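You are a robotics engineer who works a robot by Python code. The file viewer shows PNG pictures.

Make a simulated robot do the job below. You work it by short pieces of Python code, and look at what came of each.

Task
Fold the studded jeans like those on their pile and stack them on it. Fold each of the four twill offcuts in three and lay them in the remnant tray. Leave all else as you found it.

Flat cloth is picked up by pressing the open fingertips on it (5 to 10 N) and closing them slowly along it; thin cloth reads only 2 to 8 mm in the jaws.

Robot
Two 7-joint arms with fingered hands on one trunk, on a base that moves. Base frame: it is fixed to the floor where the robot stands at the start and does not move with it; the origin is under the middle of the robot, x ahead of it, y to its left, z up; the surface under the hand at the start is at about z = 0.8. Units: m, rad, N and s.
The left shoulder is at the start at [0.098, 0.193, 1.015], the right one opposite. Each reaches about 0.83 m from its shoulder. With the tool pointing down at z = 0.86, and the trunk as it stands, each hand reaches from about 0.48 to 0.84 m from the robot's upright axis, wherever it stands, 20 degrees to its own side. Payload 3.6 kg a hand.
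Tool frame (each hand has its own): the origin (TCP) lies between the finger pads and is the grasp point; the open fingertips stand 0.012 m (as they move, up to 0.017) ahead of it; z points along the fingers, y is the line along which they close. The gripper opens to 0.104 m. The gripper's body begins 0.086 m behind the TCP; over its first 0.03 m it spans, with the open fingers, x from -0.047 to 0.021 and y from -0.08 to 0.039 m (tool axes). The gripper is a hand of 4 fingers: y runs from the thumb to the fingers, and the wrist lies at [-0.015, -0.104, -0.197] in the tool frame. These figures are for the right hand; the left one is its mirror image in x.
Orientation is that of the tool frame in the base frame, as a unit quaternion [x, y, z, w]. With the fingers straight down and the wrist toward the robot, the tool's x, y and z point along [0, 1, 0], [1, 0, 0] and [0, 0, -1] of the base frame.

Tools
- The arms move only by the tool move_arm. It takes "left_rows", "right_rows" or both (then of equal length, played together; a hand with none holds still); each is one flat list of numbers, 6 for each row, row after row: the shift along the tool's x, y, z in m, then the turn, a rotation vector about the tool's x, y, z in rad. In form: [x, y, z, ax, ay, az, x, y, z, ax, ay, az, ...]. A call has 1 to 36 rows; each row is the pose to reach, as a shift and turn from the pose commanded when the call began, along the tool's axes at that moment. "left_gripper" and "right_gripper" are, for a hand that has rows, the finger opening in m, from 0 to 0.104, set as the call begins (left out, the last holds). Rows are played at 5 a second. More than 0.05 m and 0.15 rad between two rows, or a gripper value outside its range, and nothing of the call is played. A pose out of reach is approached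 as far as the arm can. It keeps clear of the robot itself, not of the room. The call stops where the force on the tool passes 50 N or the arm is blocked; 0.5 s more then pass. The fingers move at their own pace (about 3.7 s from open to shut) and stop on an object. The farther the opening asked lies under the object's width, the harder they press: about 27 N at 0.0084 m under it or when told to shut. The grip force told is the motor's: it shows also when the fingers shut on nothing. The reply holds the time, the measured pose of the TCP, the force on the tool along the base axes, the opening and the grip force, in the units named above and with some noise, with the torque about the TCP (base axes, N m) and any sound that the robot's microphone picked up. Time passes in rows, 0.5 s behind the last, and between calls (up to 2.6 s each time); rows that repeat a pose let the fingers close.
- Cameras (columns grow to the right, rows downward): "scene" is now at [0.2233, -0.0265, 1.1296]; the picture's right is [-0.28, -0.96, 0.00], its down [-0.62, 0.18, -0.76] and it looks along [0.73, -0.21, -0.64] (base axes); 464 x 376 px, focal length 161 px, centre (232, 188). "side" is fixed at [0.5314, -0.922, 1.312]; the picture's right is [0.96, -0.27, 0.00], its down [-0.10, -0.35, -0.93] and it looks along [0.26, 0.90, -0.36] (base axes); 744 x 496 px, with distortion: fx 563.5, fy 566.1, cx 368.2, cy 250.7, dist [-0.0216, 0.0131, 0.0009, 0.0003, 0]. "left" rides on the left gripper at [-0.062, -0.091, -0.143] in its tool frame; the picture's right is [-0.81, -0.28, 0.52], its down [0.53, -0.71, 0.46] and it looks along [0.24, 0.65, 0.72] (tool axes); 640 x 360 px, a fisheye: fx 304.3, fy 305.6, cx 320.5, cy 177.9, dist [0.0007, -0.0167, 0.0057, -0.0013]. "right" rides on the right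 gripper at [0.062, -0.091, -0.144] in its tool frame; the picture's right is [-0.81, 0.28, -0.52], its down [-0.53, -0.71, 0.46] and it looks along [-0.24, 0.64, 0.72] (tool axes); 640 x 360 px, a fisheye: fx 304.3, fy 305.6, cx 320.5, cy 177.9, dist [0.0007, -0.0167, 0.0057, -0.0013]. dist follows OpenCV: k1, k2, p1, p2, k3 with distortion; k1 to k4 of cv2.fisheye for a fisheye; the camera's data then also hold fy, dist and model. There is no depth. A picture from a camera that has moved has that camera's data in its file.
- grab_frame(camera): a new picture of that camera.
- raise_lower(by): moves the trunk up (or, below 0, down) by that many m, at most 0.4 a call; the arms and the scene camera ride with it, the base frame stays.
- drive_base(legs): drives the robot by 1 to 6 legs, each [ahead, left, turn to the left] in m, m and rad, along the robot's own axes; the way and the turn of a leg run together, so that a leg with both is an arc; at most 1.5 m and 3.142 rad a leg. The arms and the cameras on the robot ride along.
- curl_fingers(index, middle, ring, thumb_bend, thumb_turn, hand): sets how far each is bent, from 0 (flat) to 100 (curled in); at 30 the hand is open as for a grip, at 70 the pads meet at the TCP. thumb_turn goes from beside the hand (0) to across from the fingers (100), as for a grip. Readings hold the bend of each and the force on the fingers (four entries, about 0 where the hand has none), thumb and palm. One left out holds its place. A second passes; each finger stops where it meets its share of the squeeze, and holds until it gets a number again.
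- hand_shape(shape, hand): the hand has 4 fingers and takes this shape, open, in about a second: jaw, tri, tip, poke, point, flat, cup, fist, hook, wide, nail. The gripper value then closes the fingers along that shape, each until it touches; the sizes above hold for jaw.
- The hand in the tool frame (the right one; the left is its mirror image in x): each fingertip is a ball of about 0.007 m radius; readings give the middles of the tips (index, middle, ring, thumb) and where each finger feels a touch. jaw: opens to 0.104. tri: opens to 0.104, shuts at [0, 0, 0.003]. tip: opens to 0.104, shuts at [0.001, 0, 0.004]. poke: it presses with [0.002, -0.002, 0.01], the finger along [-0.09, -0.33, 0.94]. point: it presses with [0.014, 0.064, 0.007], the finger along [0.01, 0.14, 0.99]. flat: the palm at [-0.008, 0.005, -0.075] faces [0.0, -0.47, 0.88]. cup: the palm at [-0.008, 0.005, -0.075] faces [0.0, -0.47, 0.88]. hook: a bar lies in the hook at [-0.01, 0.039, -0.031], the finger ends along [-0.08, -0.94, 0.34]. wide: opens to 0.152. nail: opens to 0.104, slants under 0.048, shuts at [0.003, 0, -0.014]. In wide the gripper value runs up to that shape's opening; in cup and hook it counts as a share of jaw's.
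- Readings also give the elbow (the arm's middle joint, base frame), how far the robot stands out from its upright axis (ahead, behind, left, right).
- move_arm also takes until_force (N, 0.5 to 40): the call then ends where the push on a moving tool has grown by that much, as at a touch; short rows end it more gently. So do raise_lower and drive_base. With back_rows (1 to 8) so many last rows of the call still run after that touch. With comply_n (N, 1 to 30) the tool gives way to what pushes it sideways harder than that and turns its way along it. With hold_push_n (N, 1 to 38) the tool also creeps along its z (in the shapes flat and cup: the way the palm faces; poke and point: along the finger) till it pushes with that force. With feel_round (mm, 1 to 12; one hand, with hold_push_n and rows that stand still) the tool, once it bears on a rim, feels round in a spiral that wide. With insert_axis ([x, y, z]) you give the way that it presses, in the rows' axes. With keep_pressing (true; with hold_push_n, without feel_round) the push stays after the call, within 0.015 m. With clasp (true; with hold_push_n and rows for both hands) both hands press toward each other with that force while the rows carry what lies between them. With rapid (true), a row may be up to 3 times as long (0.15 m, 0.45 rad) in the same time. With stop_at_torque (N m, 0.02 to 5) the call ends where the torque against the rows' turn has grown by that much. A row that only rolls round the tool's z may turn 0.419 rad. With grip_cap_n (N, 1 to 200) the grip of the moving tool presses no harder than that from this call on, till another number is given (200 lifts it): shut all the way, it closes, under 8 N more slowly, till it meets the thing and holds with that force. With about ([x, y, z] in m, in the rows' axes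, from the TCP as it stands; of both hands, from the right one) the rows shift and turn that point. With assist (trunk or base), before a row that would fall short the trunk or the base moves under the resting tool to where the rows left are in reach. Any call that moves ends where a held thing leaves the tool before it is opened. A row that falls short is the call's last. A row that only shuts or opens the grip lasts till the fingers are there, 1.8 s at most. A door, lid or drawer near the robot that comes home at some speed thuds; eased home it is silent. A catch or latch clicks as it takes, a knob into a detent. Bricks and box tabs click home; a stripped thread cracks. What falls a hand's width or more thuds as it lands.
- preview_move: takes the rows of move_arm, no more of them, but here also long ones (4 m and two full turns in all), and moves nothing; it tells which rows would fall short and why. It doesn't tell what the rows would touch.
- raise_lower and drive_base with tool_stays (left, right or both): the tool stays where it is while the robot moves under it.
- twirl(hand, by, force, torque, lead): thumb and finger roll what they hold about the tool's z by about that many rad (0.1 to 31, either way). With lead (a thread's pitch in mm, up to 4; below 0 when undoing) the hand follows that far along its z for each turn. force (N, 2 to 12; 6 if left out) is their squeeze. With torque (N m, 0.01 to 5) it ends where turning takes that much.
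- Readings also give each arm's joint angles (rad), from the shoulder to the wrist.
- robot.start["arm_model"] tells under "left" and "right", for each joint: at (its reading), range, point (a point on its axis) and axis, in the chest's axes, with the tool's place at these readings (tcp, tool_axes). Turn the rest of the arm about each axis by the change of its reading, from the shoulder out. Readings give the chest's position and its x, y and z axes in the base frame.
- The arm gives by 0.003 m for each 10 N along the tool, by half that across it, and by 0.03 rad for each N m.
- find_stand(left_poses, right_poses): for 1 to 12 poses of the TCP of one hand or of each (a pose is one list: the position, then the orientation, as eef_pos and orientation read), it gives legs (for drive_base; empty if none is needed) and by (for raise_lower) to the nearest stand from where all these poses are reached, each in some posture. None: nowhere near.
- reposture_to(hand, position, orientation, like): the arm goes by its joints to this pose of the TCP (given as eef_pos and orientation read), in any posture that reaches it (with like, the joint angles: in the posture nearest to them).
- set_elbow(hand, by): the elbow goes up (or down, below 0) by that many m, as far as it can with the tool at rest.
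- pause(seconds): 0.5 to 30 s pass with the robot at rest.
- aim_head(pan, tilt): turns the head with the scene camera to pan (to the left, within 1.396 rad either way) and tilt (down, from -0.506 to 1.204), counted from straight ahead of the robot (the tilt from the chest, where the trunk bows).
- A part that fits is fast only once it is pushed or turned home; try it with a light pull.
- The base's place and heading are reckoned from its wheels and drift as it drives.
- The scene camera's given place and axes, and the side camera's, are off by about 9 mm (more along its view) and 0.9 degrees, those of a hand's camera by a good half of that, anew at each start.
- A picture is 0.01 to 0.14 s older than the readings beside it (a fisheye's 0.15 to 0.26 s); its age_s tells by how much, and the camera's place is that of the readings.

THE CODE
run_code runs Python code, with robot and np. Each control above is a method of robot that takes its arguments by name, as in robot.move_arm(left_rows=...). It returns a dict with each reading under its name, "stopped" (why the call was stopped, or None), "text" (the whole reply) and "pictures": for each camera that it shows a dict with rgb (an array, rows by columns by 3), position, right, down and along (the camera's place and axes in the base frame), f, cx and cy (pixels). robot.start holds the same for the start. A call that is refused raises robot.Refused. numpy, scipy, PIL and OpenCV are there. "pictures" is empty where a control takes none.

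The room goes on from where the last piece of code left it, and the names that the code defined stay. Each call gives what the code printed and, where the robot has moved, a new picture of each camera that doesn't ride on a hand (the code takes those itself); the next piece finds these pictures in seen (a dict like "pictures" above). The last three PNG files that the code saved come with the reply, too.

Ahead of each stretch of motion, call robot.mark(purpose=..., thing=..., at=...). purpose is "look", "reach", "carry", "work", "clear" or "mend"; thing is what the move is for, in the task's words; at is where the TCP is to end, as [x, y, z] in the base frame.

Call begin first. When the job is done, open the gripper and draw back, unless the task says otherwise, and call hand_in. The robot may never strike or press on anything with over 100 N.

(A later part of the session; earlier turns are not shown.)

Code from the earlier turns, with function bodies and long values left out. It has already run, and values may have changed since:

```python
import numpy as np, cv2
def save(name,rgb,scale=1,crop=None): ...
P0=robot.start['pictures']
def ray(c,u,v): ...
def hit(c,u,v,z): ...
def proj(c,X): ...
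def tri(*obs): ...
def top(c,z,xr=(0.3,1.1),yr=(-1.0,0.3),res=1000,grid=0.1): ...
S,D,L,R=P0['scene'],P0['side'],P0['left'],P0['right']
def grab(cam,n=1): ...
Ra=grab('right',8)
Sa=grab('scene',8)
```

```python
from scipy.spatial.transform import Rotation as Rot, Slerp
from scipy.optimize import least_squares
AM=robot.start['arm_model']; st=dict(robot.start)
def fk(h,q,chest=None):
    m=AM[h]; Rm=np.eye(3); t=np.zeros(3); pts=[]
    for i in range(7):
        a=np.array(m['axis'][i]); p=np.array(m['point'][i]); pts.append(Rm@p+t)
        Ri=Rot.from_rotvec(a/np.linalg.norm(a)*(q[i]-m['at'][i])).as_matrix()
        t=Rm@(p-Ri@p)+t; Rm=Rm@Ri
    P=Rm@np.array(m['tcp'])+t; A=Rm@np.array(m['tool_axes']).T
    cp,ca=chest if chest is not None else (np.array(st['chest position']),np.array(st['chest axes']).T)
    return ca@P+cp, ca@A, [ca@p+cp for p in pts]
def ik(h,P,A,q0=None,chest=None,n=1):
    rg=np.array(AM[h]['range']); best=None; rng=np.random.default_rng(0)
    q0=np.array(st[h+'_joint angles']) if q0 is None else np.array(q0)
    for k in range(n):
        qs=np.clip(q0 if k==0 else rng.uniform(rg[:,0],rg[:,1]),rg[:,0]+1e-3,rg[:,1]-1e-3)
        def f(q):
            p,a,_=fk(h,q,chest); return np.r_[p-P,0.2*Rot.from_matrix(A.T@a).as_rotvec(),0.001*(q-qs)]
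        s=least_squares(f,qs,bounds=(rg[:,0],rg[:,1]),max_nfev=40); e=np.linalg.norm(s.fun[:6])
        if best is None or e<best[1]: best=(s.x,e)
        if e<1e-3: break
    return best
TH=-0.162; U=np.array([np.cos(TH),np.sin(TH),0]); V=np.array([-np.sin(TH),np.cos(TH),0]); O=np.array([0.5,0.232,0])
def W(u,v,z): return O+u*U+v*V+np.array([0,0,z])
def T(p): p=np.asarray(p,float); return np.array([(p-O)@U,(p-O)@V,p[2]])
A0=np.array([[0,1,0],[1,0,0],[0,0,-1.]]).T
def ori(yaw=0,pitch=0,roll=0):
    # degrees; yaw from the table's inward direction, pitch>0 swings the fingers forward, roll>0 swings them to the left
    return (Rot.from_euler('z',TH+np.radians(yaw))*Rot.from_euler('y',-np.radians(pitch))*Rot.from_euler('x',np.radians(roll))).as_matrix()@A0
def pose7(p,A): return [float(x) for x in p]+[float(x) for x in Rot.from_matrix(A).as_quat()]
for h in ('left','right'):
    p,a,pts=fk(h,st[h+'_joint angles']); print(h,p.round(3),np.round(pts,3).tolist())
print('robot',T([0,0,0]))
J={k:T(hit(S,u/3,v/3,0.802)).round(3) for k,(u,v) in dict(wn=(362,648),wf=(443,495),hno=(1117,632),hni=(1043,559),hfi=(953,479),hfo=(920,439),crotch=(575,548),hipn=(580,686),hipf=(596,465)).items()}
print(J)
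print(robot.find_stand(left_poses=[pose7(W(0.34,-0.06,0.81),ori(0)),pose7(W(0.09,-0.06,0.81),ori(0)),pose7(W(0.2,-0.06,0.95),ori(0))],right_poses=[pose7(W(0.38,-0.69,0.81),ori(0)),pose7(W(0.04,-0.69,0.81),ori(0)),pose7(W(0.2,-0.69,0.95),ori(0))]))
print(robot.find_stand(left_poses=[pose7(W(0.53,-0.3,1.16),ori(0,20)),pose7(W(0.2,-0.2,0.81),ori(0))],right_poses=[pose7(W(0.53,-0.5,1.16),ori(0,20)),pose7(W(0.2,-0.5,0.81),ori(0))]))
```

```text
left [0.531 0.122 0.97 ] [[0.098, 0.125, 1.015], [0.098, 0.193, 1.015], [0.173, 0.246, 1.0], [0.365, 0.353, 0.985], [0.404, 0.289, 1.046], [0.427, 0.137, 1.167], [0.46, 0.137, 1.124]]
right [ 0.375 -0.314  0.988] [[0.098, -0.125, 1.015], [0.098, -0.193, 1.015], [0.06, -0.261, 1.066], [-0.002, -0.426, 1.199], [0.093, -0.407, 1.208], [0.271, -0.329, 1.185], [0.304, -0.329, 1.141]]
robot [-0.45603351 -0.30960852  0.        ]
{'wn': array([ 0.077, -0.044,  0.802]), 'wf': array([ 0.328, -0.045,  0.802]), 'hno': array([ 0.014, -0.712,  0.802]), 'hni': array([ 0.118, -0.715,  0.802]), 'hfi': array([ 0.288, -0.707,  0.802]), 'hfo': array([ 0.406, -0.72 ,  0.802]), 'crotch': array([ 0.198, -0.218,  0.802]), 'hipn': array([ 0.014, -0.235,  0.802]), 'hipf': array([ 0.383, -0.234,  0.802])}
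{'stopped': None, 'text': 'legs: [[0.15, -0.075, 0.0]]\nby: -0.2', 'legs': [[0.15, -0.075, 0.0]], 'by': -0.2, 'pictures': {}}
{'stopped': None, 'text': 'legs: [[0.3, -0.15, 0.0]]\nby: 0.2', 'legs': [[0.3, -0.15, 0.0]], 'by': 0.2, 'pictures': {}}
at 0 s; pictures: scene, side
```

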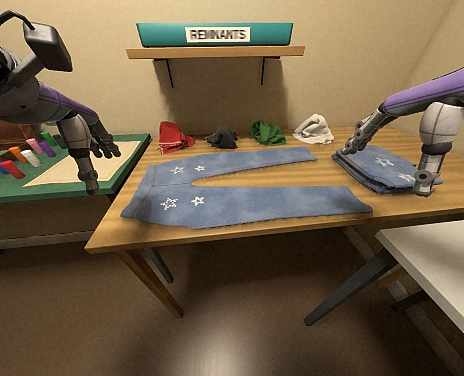

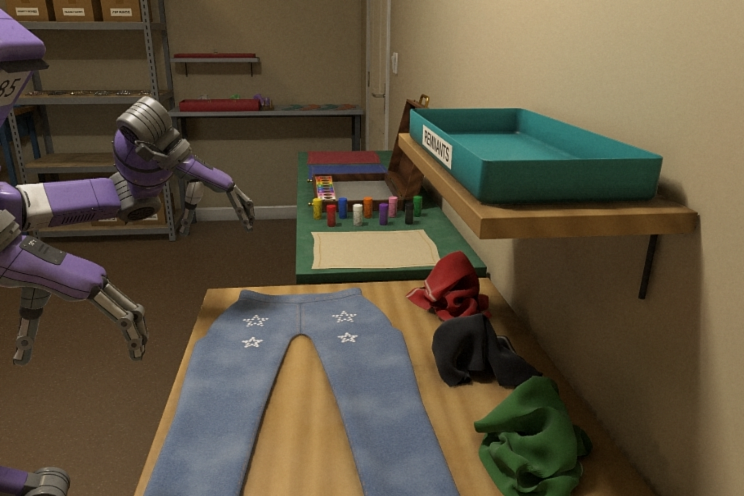

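```python
import time
def chest_at(u,v,yaw=0,dz=0,pitch=None,dx=0):
    Rz=Rot.from_euler('z',TH+np.radians(yaw)).as_matrix()
    pit=np.arcsin(0.6042) if pitch is None else np.radians(pitch)
    return W(u,v,0)+Rz@np.array([0.0819+dx,0,1.0267+dz]), Rz@Rot.from_euler('y',pit).as_matrix()
t0=time.time()
for dz,pit in ((0,None),(0.15,25)):
  ch=chest_at(0,0,0,dz,pit)
  print('dz',dz)
  for z in (0.81,1.0):
    print(' z',z)
    for u in (0.9,0.8,0.7,0.6,0.5,0.4,0.3):
        s='';q=None
        for v in (0.4,0.3,0.2,0.1,0.0,-0.1):
            q,e=ik('left',W(u,v,z),ori(0),q0=[1.2,0.8,-0.8,1.5,1.0,-1.0,0.5],chest=ch,n=2); s+=' %5.3f'%e
        print('  ',u,s)
print(time.time()-t0)
```

```text
dz 0
 z 0.81
   0.9  0.096 0.078 0.071 0.074 0.088 0.112
   0.8  0.025 0.005 0.000 0.000 0.015 0.041
   0.7  0.000 0.000 0.000 0.000 0.000 0.000
   0.6  0.000 0.000 0.000 0.000 0.000 0.000
   0.5  0.000 0.000 0.000 0.000 0.000 0.000
   0.4  0.000 0.006 0.030 0.021 0.000 0.000
   0.3  0.000 0.057 0.096 0.080 0.027 0.000
 z 1.0
   0.9  0.106 0.090 0.083 0.086 0.098 0.121
   0.8  0.041 0.023 0.015 0.018 0.032 0.056
   0.7  0.000 0.000 0.000 0.000 0.000 0.000
   0.6  0.000 0.000 0.000 0.000 0.000 0.000
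   0.5  0.000 0.000 0.000 0.000 0.000 0.000
   0.4  0.000 0.000 0.000 0.000 0.000 0.000
   0.3  0.000 0.001 0.025 0.015 0.000 0.000
dz 0.15
 z 0.81
   0.9  0.117 0.098 0.090 0.094 0.109 0.134
   0.8  0.041 0.020 0.011 0.015 0.031 0.058
   0.7  0.000 0.000 0.000 0.000 0.000 0.000
   0.6  0.000 0.000 0.000 0.000 0.000 0.000
   0.5  0.000 0.000 0.000 0.000 0.000 0.000
   0.4  0.000 0.000 0.000 0.000 0.000 0.000
   0.3  0.000 0.015 0.051 0.036 0.000 0.000
 z 1.0
   0.9  0.094 0.076 0.068 0.072 0.085 0.109
   0.8  0.023 0.004 0.000 0.000 0.014 0.039
   0.7  0.000 0.000 0.000 0.000 0.000 0.000
   0.6  0.000 0.000 0.000 0.000 0.000 0.000
   0.5  0.000 0.000 0.000 0.000 0.000 0.000
   0.4  0.000 0.006 0.029 0.020 0.000 0.000
   0.3  0.000 0.056 0.093 0.077 0.026 0.000
10.249572277069092
at 0 s; pictures: none, as the robot has not moved
```

```python
print('white edge',T(hit(S,1128/3,706/3,0.8)).round(3),T(hit(S,1391/3,985/3,0.8)).round(3))
def upd(r,show=True):
    global st
    for k,v in r.items():
        if k not in('pictures',): st[k]=v
    if show: rep(r)
    return r
def cur(h): return np.array(st[h+'_eef_pos']),Rot.from_quat(st[h+'_orientation']).as_matrix()
def rep(r):
    print('t',r.get('time'),'stopped:',r.get('stopped'))
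    for h in('left','right'):
        print(' ',h,'uvz',T(st[h+'_eef_pos']).round(3),'F',st[h+'_ft_force'],'w',st[h+'_width'],'g',st[h+'_finger_force'],'q',np.round(st[h+'_joint angles'],2).tolist(),'elb',T(st[h+'_elbow']).round(2))
    keys=set(st.keys())
    ex=[l for l in r['text'].split('\n') if l.split(':')[0] not in robot.start]
    if ex: print('  ',ex)
robot.mark(purpose='reach',thing='studded jeans',at=[0.375,-0.314,1.13])
r=upd(robot.raise_lower(by=0.15)); print(r['text'])
```

```text
white edge [-0.056 -0.663  0.8  ] [-0.224 -0.665  0.8  ]
t 2.5 stopped: None
  left uvz [ 0.049 -0.104  1.12 ] F [0.0, 0.1, 0.1] w 0.1037 g 0.0 q [1.87, 0.55, -0.75, 1.92, 0.95, -2.01, 0.93] elb [-0.17  0.08  1.12]
  right uvz [-0.035 -0.559  1.137] F [0.5, 0.1, 0.2] w 0.1037 g 0.1 q [1.07, 2.04, -0.09, 2.31, 1.82, -1.14, 0.68] elb [-0.36 -0.77  1.29]
time: 2.5
left_eef_pos: [0.5312, 0.122, 1.1195]
left_orientation: [0.707, 0.707, 0.001, 0.001]
left_ft_force: [0.0, 0.1, 0.1]
left_wrist_torque: [0.0, 0.01, -0.01]
left_width: 0.1037
left_finger_force: 0.0
left_shape: jaw
left_bend: [30.0, 30.0, 30.0, 30.0, 97.0]
left_finger forces: [0.0, 0.0, 0.0, 0.0, 0.0, 0.0]
left_fingertips: [[-0.006, 0.058, 0.003], [0.011, 0.0597, 0.0037], [0.0269, 0.0604, 0.0], [-0.0001, -0.0593, 0.0019]]
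left_joint angles: [1.871, 0.546, -0.752, 1.922, 0.948, -2.007, 0.929]
left_elbow: [0.348, 0.338, 1.124]
right_eef_pos: [0.3748, -0.3142, 1.1369]
right_orientation: [0.708, 0.706, 0.001, 0.0]
right_ft_force: [0.5, 0.1, 0.2]
right_wrist_torque: [-0.02, 0.08, 0.0]
right_width: 0.1037
right_finger_force: 0.1
right_shape: jaw
right_bend: [30.0, 30.0, 30.0, 30.0, 97.0]
right_finger forces: [0.1, 0.0, 0.1, 0.0, 0.1, 0.1]
right_fingertips: [[0.0068, 0.058, 0.0024], [-0.0109, 0.0589, 0.0037], [-0.0281, 0.0593, -0.0002], [-0.0001, -0.0587, 0.0028]]
right_joint angles: [1.072, 2.037, -0.094, 2.306, 1.82, -1.136, 0.677]
right_elbow: [0.022, -0.473, 1.29]
trunk travel left (down, up): [-0.392, 0.144]
robot x, y, heading: [0.0, -0.0016, 0.003]
stands out: [0.61, 0.26, 0.41, 0.55]
chest position: [0.0546, 0.0, 1.1684]
chest axes: [[0.8758, 0.0, -0.4826], [0.0, 1.0, 0.0], [0.4826, 0.0, 0.8758]]
head pan, tilt: [-0.283, 0.7]
at 2 s; pictures: scene, side
```

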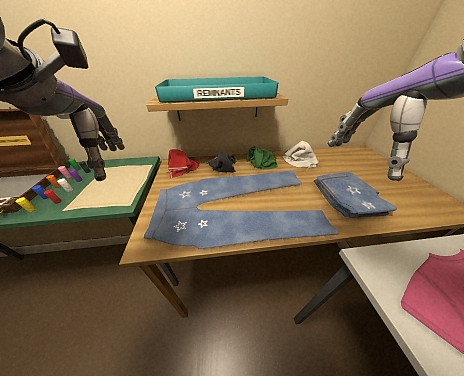

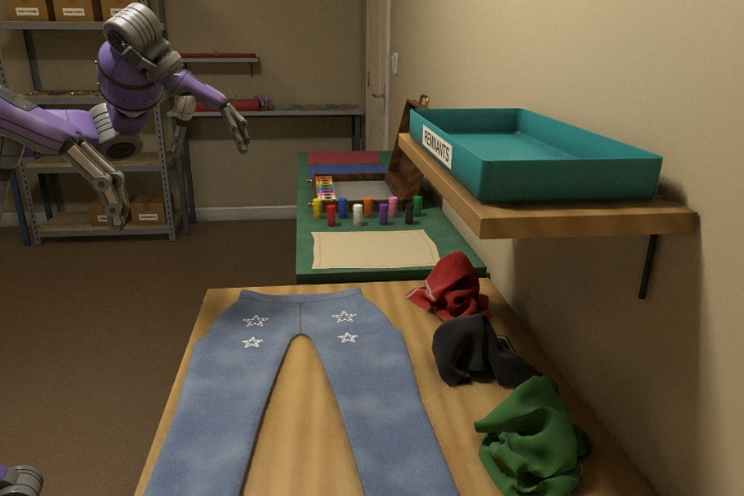

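```python
def topT(c,z,ur=(-0.05,0.65),vr=(-1.0,0.05),res=1200,grid=0.05):
    us=np.arange(ur[1],ur[0],-1/res); vs=np.arange(vr[1],vr[0],-1/res)
    Vv,Uu=np.meshgrid(vs,us); X=O+Uu[...,None]*U+Vv[...,None]*V+np.array([0,0,z])
    uv=proj(c,X).astype(np.float32)
    im=cv2.remap(c['rgb'],uv[...,0],uv[...,1],cv2.INTER_CUBIC).copy()
    if grid:
        ov=im.copy(); tx=[]
        for x in np.arange(np.ceil(ur[0]/grid-1e-6)*grid,ur[1],grid):
            r=int(round((ur[1]-x)*res)); cv2.line(ov,(0,r),(im.shape[1],r),(255,255,0),1); tx.append(('%.2f'%x,(2,r-2)))
        for y in np.arange(np.ceil(vr[0]/grid-1e-6)*grid,vr[1],grid):
            r=int(round((vr[1]-y)*res)); cv2.line(ov,(r,0),(r,im.shape[0]),(255,255,0),1); tx.append(('%.2f'%y,(r+2,12)))
        im=cv2.addWeighted(im,0.75,ov,0.25,0)
        for s,p in tx: cv2.putText(im,s,p,0,0.42,(255,255,255),1,cv2.LINE_AA)
    return im
S1=grab('scene',6); R1=grab('right',6)
save('a.png',S1['rgb'],10,(300,160,410,230)); save('b.png',R1['rgb'],2)
save('c.png',topT(S1,0.802))
def chest_at(u,v,yaw=0):
    Rz=Rot.from_euler('z',TH+np.radians(yaw)).as_matrix()
    return W(u,v,0)+Rz@np.array([0.0546,0,1.1684]), Rz@Rot.from_euler('y',np.arcsin(0.4826)).as_matrix()
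QL=np.array([1.2,0.8,-0.8,1.5,1.0,-1.0,0.5])
ch=chest_at(-0.33,-0.37)
for h,pts in (('left',[(0.32,-0.06),(0.08,-0.06),(0.1,-0.27)]),('right',[(0.38,-0.7),(0.03,-0.7),(0.08,-0.48),(0.08,-0.27)])):
    for u,v in pts:
        for yaw in (0,-90 if h=='left' else 90):
            q,e=ik(h,W(u,v,0.81),ori(yaw),chest=ch,n=4); print(h,u,v,yaw,round(e,4),q.round(2))
```

```text
left 0.32 -0.06 0 0.0 [ 1.32  0.75 -0.78  1.29  0.79 -1.01  0.37]
left 0.32 -0.06 -90 0.0321 [ 1.88  0.43 -2.14  0.19 -0.34  1.38  1.16]
left 0.08 -0.06 0 0.0 [ 1.22  1.5  -1.28  2.27  0.5  -0.83  1.2 ]
left 0.08 -0.06 -90 0.0001 [ 0.88  1.18 -0.54  1.68  1.83 -1.32 -1.38]
left 0.1 -0.27 0 0.0 [ 1.17  0.76 -1.17  2.28  0.29 -1.57  1.27]
left 0.1 -0.27 -90 0.0 [ 1.07  0.72 -0.72  1.87  1.38 -1.34 -0.81]
right 0.38 -0.7 0 0.0 [ 1.55  0.58 -0.89  0.8   0.94 -0.88  0.11]
right 0.38 -0.7 90 0.0734 [ 1.89  0.42 -2.1   0.19 -0.39  1.24  1.15]
right 0.03 -0.7 0 0.0 [ 0.7   1.7  -0.93  2.36  0.29 -0.7   1.42]
right 0.03 -0.7 90 0.0 [ 0.53  1.35 -0.32  1.81  1.93 -1.2  -1.46]
right 0.08 -0.48 0 0.0 [ 0.96  0.74 -0.97  2.35  0.22 -1.61  1.14]
right 0.08 -0.48 90 0.0 [ 1.12  0.85 -0.86  1.95  1.45 -1.21 -0.78]
right 0.08 -0.27 0 0.0001 [ 1.18  0.08 -1.28  1.92  0.05 -1.85  1.3 ]
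right 0.08 -0.27 90 0.0 [ 1.41  0.34 -1.25  1.76  1.17 -1.11 -0.34]
at 2 s; pictures: a.png, b.png, c.png
```

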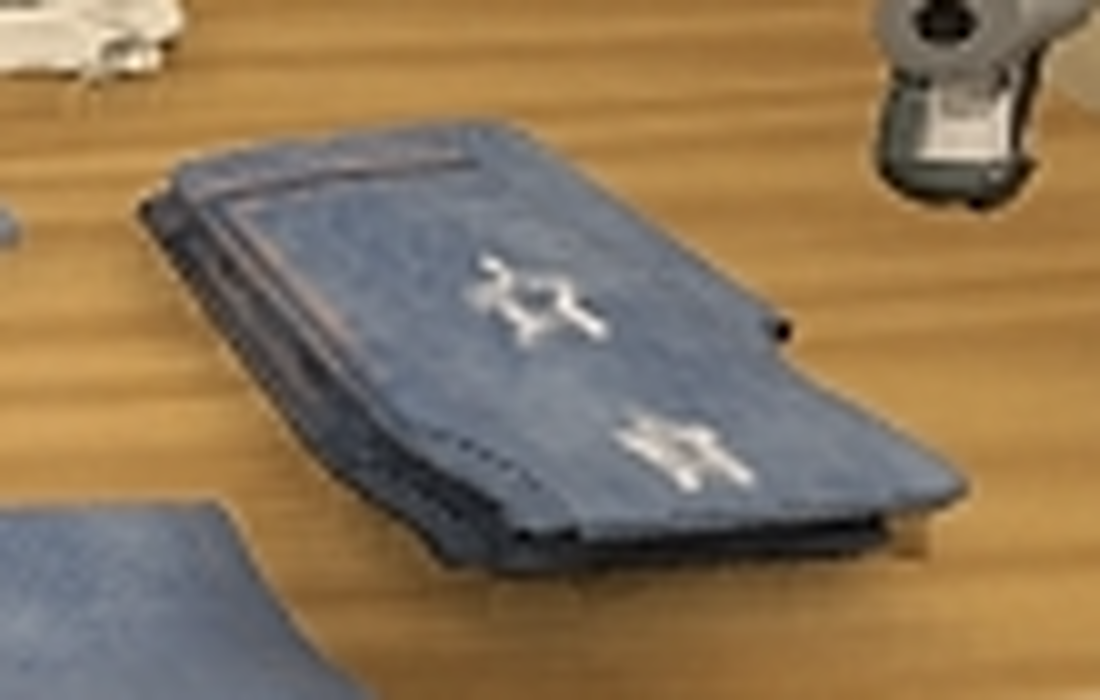

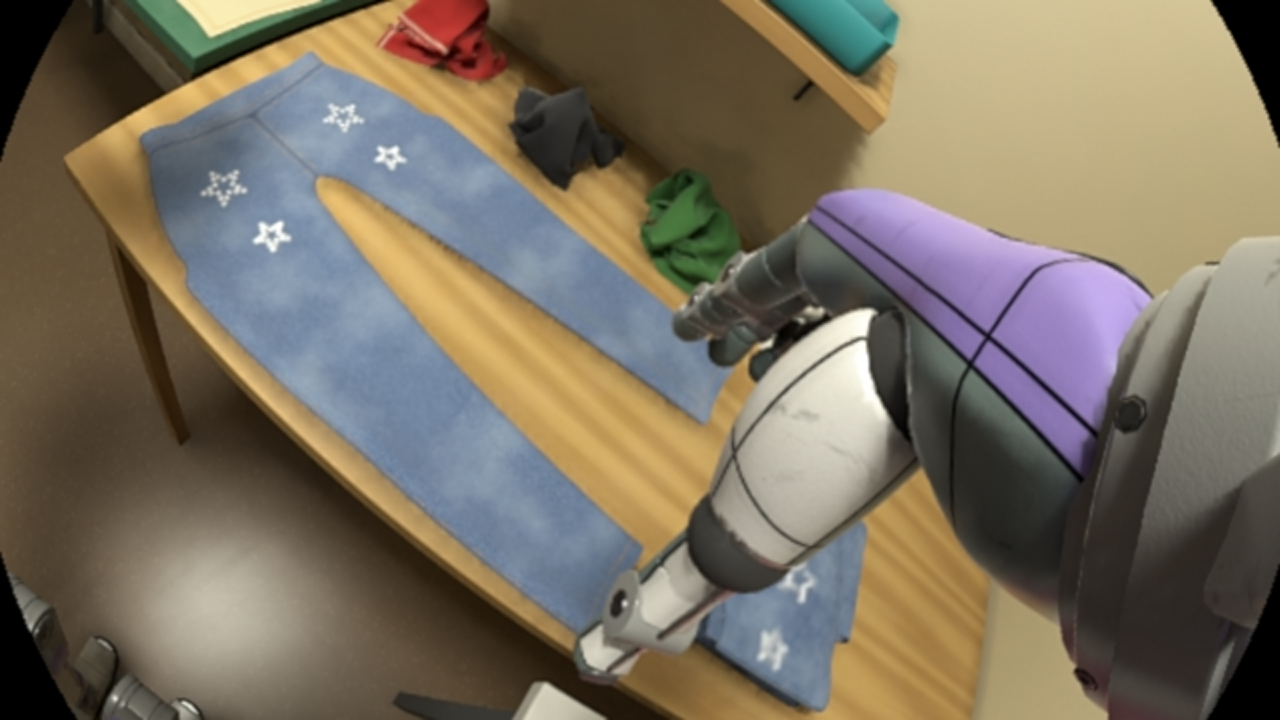

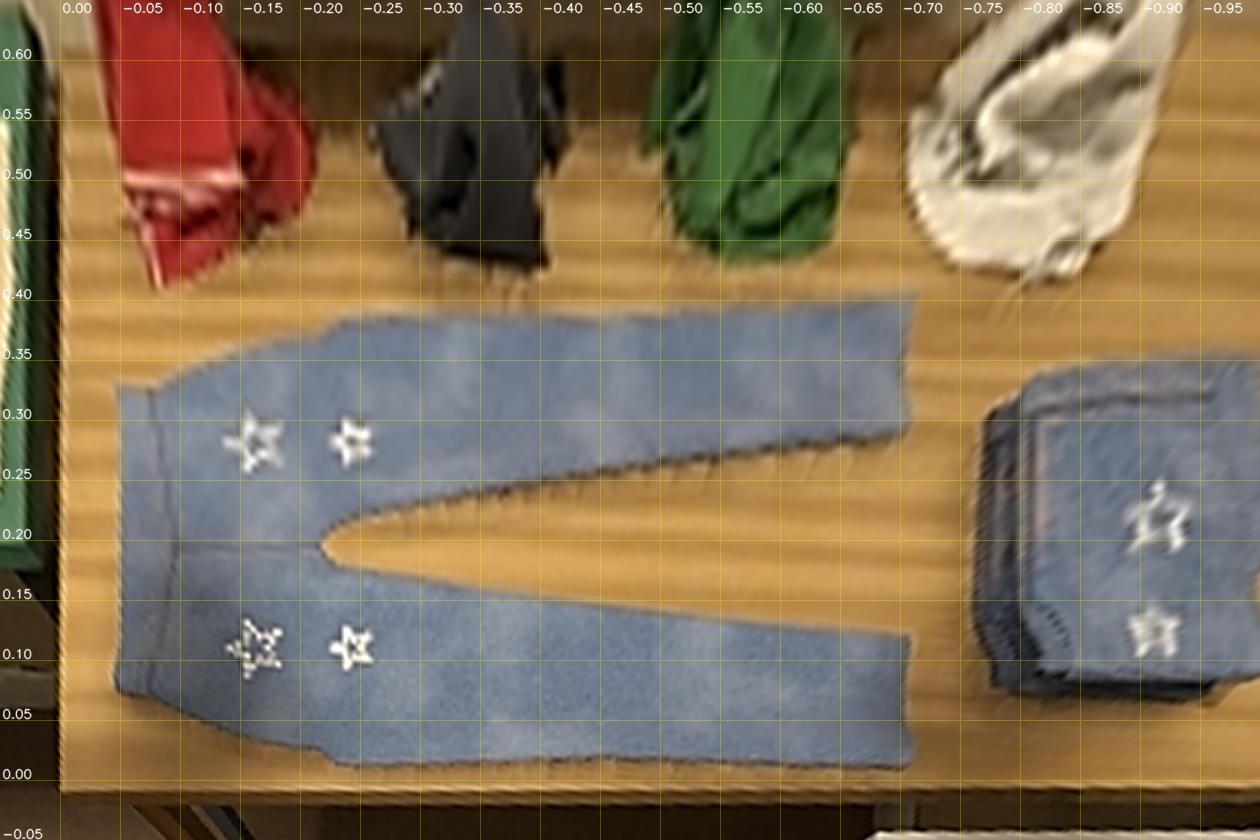

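```python
def base_T():
    x,y,hd=st['robot x, y, heading']; t=T([x,y,0]); return t[0],t[1],np.degrees(hd-TH)
def leg_to(u,v,yaw=0):
    x,y,hd=st['robot x, y, heading']; d=W(u,v,0)[:2]-np.array([x,y]); turn=TH+np.radians(yaw)-hd
    a=hd+turn/2; k=1 if abs(turn)<1e-4 else (turn/2)/np.sin(turn/2)
    return [float(k*(d[0]*np.cos(a)+d[1]*np.sin(a))),float(k*(-d[0]*np.sin(a)+d[1]*np.cos(a))),float(turn)]
lg=leg_to(-0.335,-0.36); print(lg)
robot.mark(purpose='reach',thing='studded jeans',at=[float(x) for x in W(0.04,-0.67,1.137)])
r=upd(robot.drive_base(legs=[lg])); print(base_T(),st['stands out'],st['chest position'])
R2=grab('right',4); L2=grab('left',4)
save('a.png',R2['rgb'],2); save('b.png',L2['rgb'],2)
```

```text
[0.11647428621762591, -0.05866561140345187, -0.165]
t 4.1 stopped: None
  left uvz [ 0.196 -0.238  1.12 ] F [-0.1, -0.3, 0.3] w 0.1037 g 0.1 q [1.87, 0.55, -0.75, 1.92, 0.95, -2.01, 0.93] elb [ 0.01 -0.02  1.12]
  right uvz [ 0.039 -0.673  1.137] F [0.6, -0.2, -0.1] w 0.1037 g 0.0 q [1.07, 2.04, -0.09, 2.31, 1.82, -1.13, 0.68] elb [-0.31 -0.83  1.29]
(np.float64(-0.3338838938910571), np.float64(-0.3564196338589462), np.float64(0.17188733853924712)) [0.61, 0.26, 0.41, 0.55] [0.1654, -0.0767, 1.1684]
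at 4 s; pictures: scene, side, a.png, b.png
```

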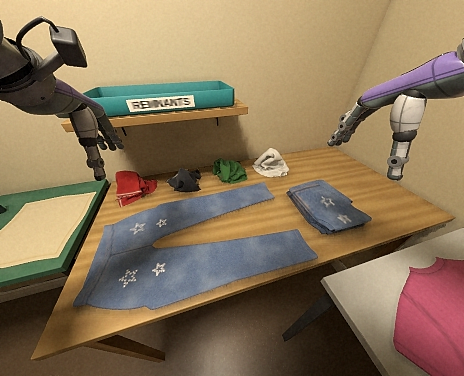

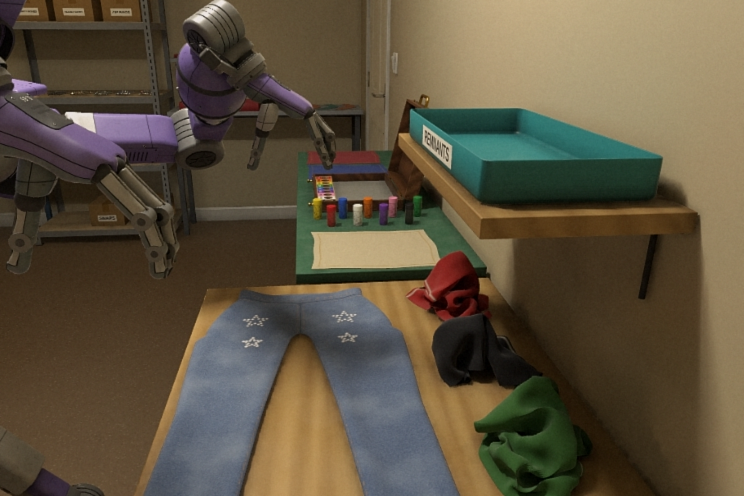

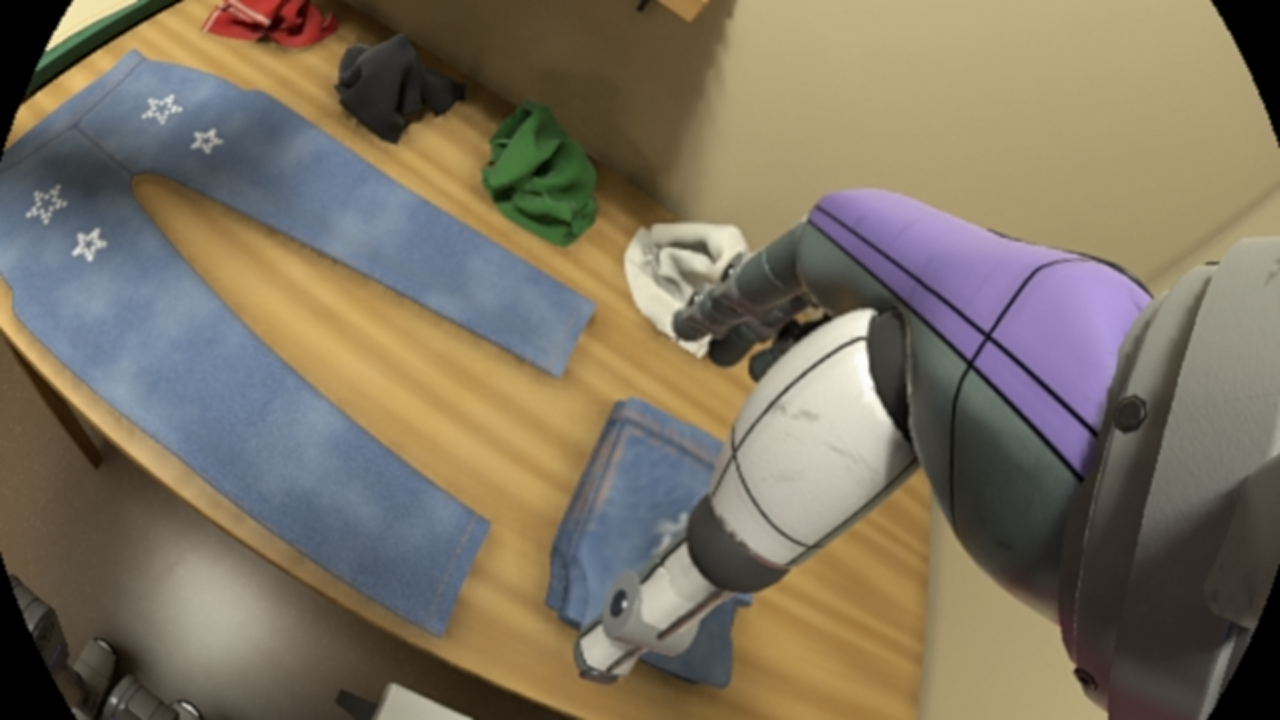

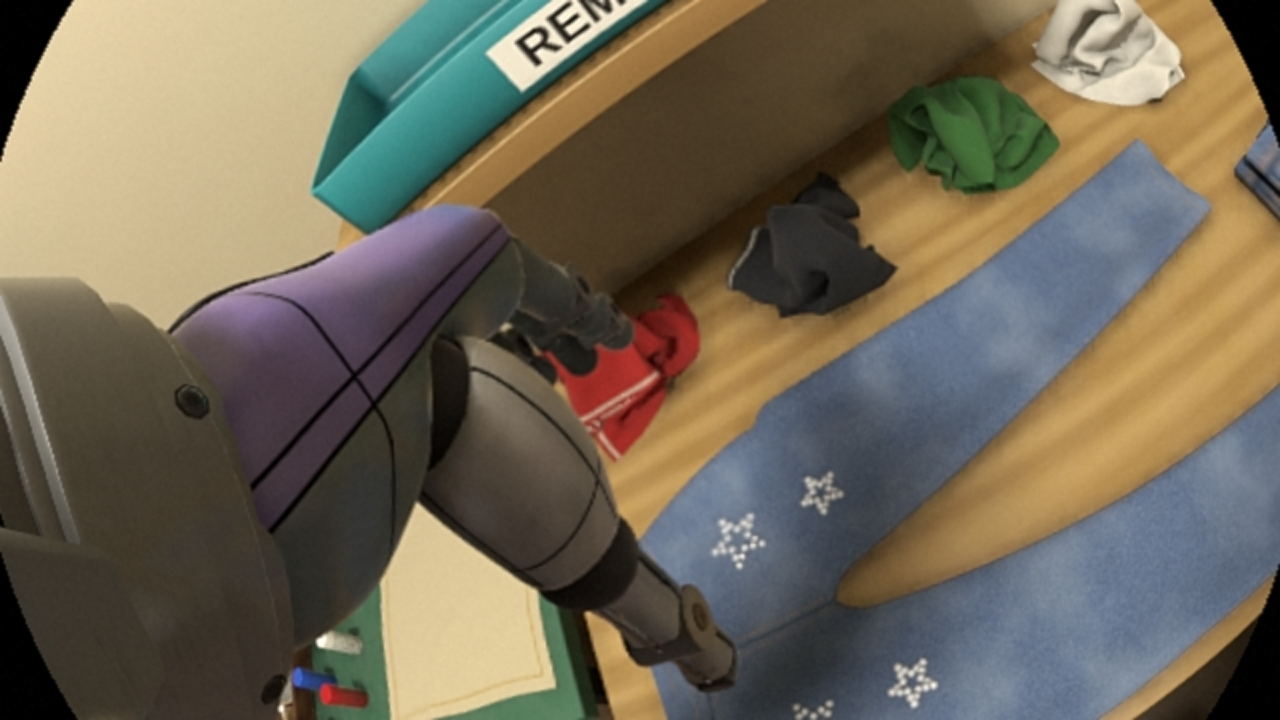

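```python
from scipy.interpolate import CubicSpline, PchipInterpolator
def interp(h,wps,smooth=True,start=None):
    p0,a0=cur(h) if start is None else start
    Ps=[p0]+[np.array(w[0],float) for w in wps]; As=[a0]+[w[1] for w in wps]
    d=[max(np.linalg.norm(Ps[i+1]-Ps[i]),0.33*Rot.from_matrix(As[i].T@As[i+1]).magnitude(),1e-4) for i in range(len(wps))]
    return np.array(Ps),As,np.array(d)
def plan(paths,step=0.04,nmin=1,ease=True,smooth=True,hold=0):
    # paths: hand -> list of (pos,A); both hands pass their k-th waypoints together
    I={h:interp(h,w) for h,w in paths.items()}
    d=np.max([I[h][2] for h in I],0); s=np.r_[0,np.cumsum(d)]
    n=max(nmin,int(np.ceil(s[-1]/step)))
    while True:
        t=np.arange(1,n+1)/n
        if ease and n>3:
            w=np.minimum(1,np.minimum(np.arange(n)+0.9,n-np.arange(n)-0.1)/2.0); t=np.cumsum(w)/w.sum()
        ss=np.minimum(t*s[-1],s[-1]); out={}; ok=True
        for h,(Ps,As,_) in I.items():
            P=(PchipInterpolator(s,Ps)(ss) if smooth and len(s)>2 else np.stack([np.interp(ss,s,Ps[:,k]) for k in range(3)],1))
            Rr=Slerp(s,Rot.from_matrix(np.array(As)))(ss)
            PP=np.vstack([Ps[0],P]); RR=Rot.concatenate([Rot.from_matrix(As[0]),Rr])
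            if np.linalg.norm(np.diff(PP,axis=0),axis=1).max()>min(0.048,step*1.2) or (RR[:-1].inv()*RR[1:]).magnitude().max()>0.142: ok=False
            out[h]=[(P[i],Rr[i].as_matrix()) for i in range(n)]
            out[h]+= [out[h][-1]]*hold
        if ok: return out
        n+=1
CMD={}
def cmdpose(h):
    return CMD.get(h) or cur(h)
def rows_of(h,poses,base=None):
    p0,a0=base or cur(h); rows=[]
    for p,a in poses: rows+=list(a0.T@(p-p0))+list(Rot.from_matrix(a0.T@a).as_rotvec())
    return [float(x) for x in rows]
def preview(paths,**kw):
    pl=plan(paths,**kw); n=len(next(iter(pl.values()))); idx=sorted(set(np.linspace(0,n-1,min(n,36)).round().astype(int)))
    r=robot.preview_move(**{h+'_rows':rows_of(h,[p[i] for i in idx]) for h,p in pl.items()}); print(n,'rows:',r['text']); return r
def go(paths,grip=None,step=0.04,nmin=1,ease=True,smooth=True,hold=0,show=True,**kw):
    pl=plan(paths,step,nmin,ease,smooth,hold); n=len(next(iter(pl.values())))
    for i in range(0,n,36):
        a={h+'_rows':rows_of(h,p[i:i+36]) for h,p in pl.items()}
        if grip and i==0:
            for h,g in grip.items(): a[h+'_gripper']=g
        r=upd(robot.move_arm(**a,**kw),show=False)
        if r['stopped']: break
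    if show:
        rep(r)
        for h,p in pl.items(): print('  err',h,(T(cur(h)[0])-T(p[-1][0])).round(4),round(Rot.from_matrix(cur(h)[1].T@p[-1][1]).magnitude(),3))
    return r
def mark(purpose,thing,p): robot.mark(purpose=purpose,thing=thing,at=[round(float(x),3) for x in p])
pth={'right':[(W(0.07,-1.04,0.93),ori(15))],'left':[(W(0.30,-0.065,0.93),ori(0))]}
preview(pth)
```

```text
11 rows: every row is in reach
left fingertips at the last pose, as now bent (base frame): [[0.841, 0.105, 0.928], [0.845, 0.121, 0.926], [0.848, 0.137, 0.93], [0.727, 0.129, 0.928]]
right fingertips at the last pose, as now bent (base frame): [[0.458, -0.793, 0.928], [0.46, -0.81, 0.927], [0.462, -0.827, 0.931], [0.342, -0.811, 0.929]]
at 4 s; pictures: scene, side
```

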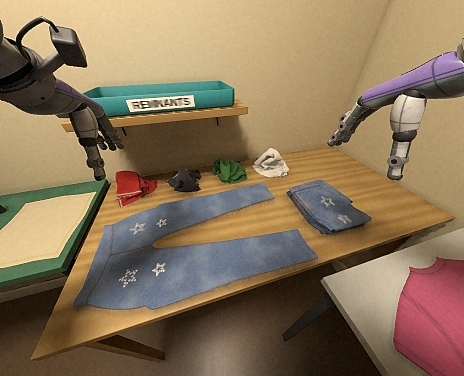

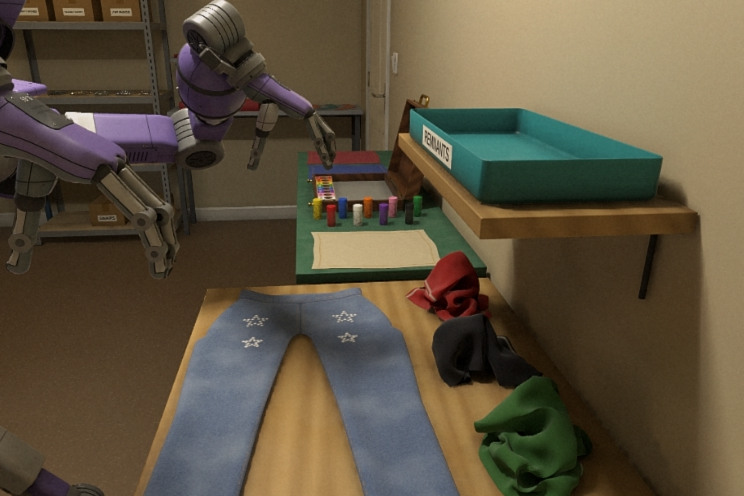

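```python
def handcam(h,p,A):
    c=dict(P0[h]); p0,a0=np.array(robot.start[h+'_eef_pos']),Rot.from_quat(robot.start[h+'_orientation']).as_matrix()
    M=A@a0.T; c['position']=p+M@(c['position']-p0)
    for k in('right','down','along'): c[k]=M@c[k]
    return c
pp,pa=W(0.06,-1.05,0.89),ori(10,10)
c=handcam('right',pp,pa); print(T(c['position']),proj(c,[W(u,v,0.83) for u in(0.06,0.29) for v in(-0.76,-0.94)]).round())
mark('look','pile of studded jeans',pp)
r=go({'right':[(pp,pa)],'left':[(W(0.27,-0.07,0.95),ori(0))]})
R3=grab('right',6); L3=grab('left',4)
save('a.png',R3['rgb'],2.4); save('b.png',L3['rgb'],2)
```

```text
[-0.06327034 -1.00914119  1.01606681] [[ 49.  54.]
 [161. 176.]
 [194.  13.]
 [287.  85.]]
t 7.1 stopped: None
  left uvz [ 0.269 -0.069  0.95 ] F [0.1, -0.4, 0.0] w 0.1037 g 0.1 q [1.51, 0.94, -0.81, 1.69, 0.93, -1.33, 0.56] elb [-0.08  0.07  1.07]
  right uvz [ 0.059 -1.05   0.89 ] F [0.3, 0.2, 0.0] w 0.1037 g 0.1 q [1.74, 1.57, -1.69, 0.78, 2.77, -0.96, -1.43] elb [-0.24 -0.86  1.15]
   ["left joints allow a turn about the tool's z of: [1.745, -2.269]", "right joints allow a turn about the tool's z of: [0.524, -0.175]"]
  err right [-0.001   0.0003  0.0004] 0.004
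  err left [-0.001   0.0008  0.0002] 0.004
at 7 s; pictures: scene, side, a.png, b.png
```

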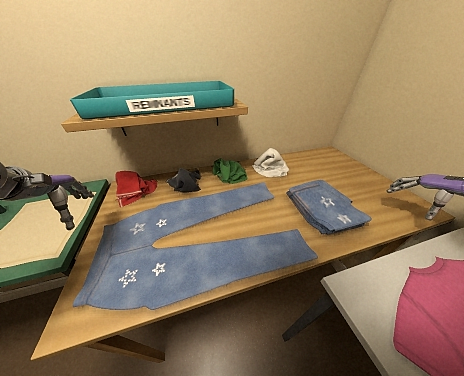

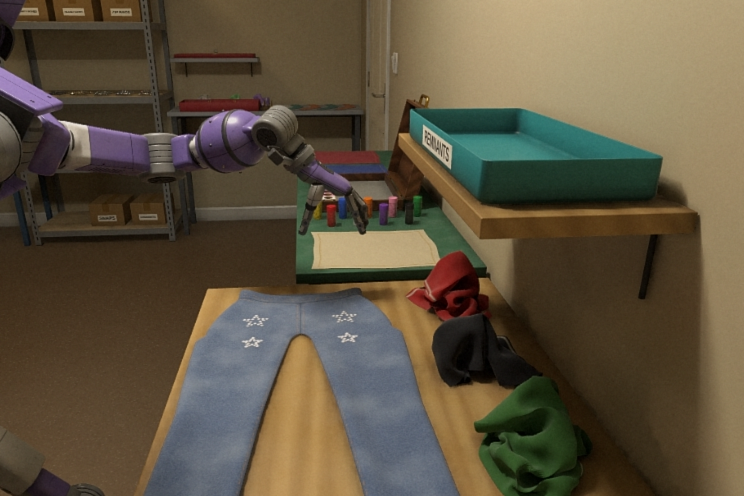

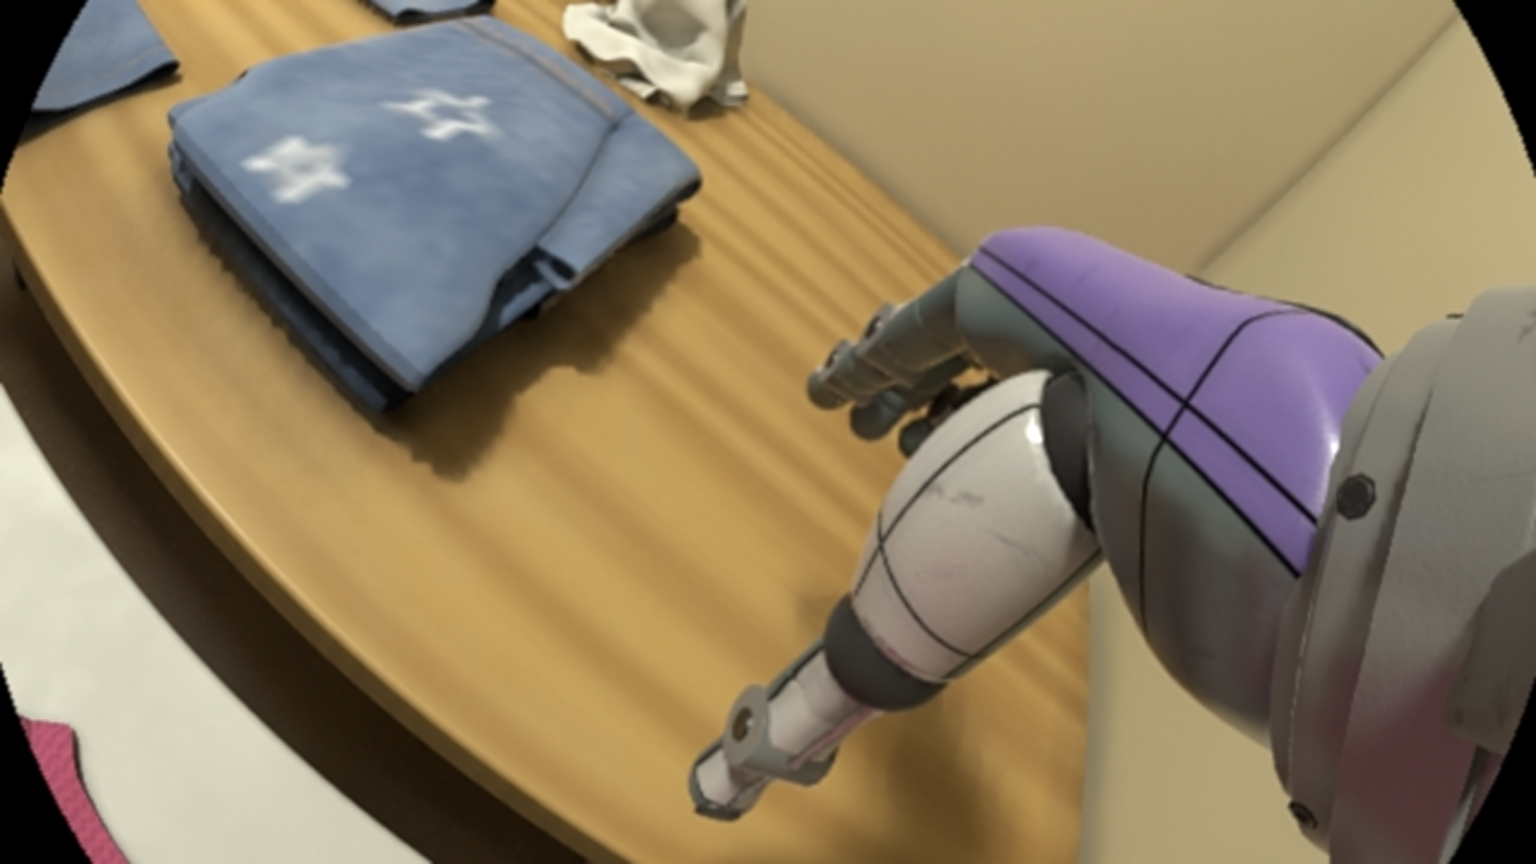

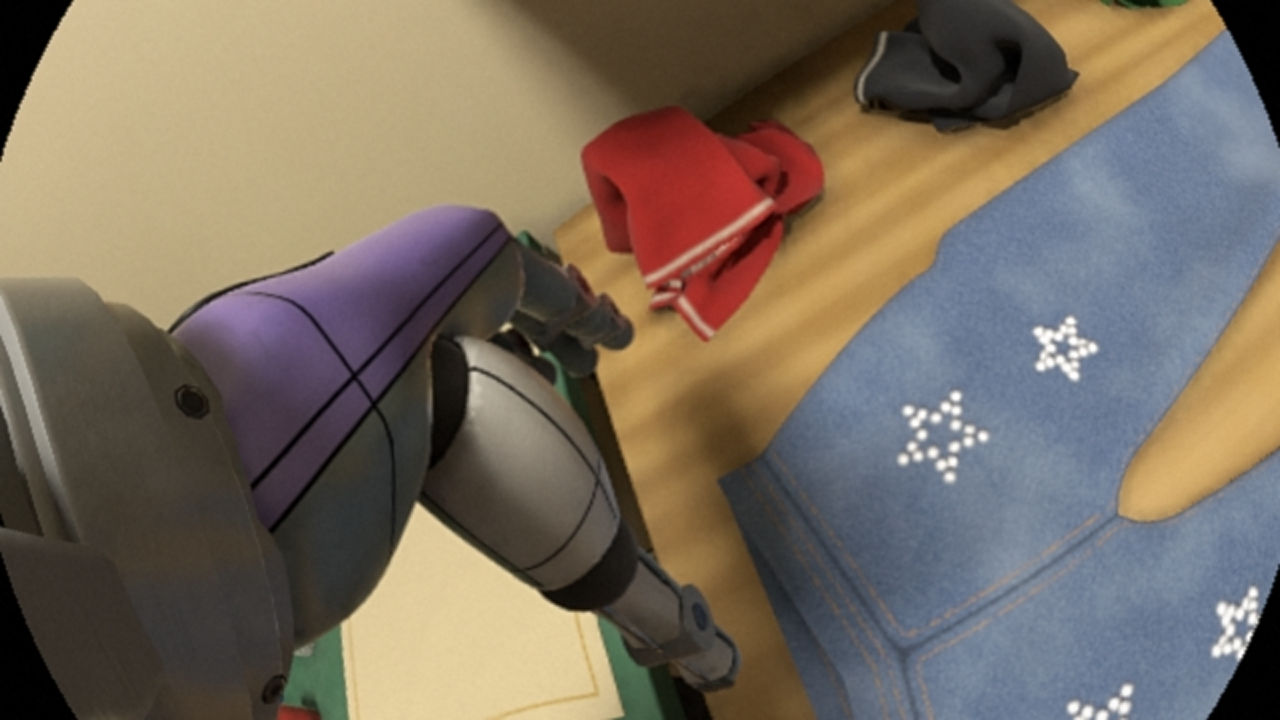

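```python
im=R3['rgb'].astype(np.float32)/255; im=(np.clip(im,0,1)**0.6*255).astype(np.uint8)
save('a.png',im,6,(60,0,310,200))
print('stars',T(tri((R3,445/2.4,115/2.4),(S1,300+538/10,160+300/10),(R,920/2,538/2))[0]),T(tri((R3,297/2.4,170/2.4),(S1,300+683/10,160+450/10),(R,903/2,622/2))[0]))
print('near right corner',T(tri((R3,415/2.4,385/2.4),(S1,300+965/10,160+490/10),(R2,728/2,685/2))[0]))
save('b.png',topT(R3,0.848,(0.0,0.36),(-1.02,-0.66),2500))
save('c.png',topT(L3,0.803,(0.0,0.45),(-0.45,0.05),2000))
```

```text
stars [ 0.16882326 -0.85070871  0.8537    ] [ 0.08881305 -0.84970054  0.8511    ]
near right corner [ 0.06443485 -0.94295355  0.8448    ]
at 7 s; pictures: a.png, b.png, c.png
```

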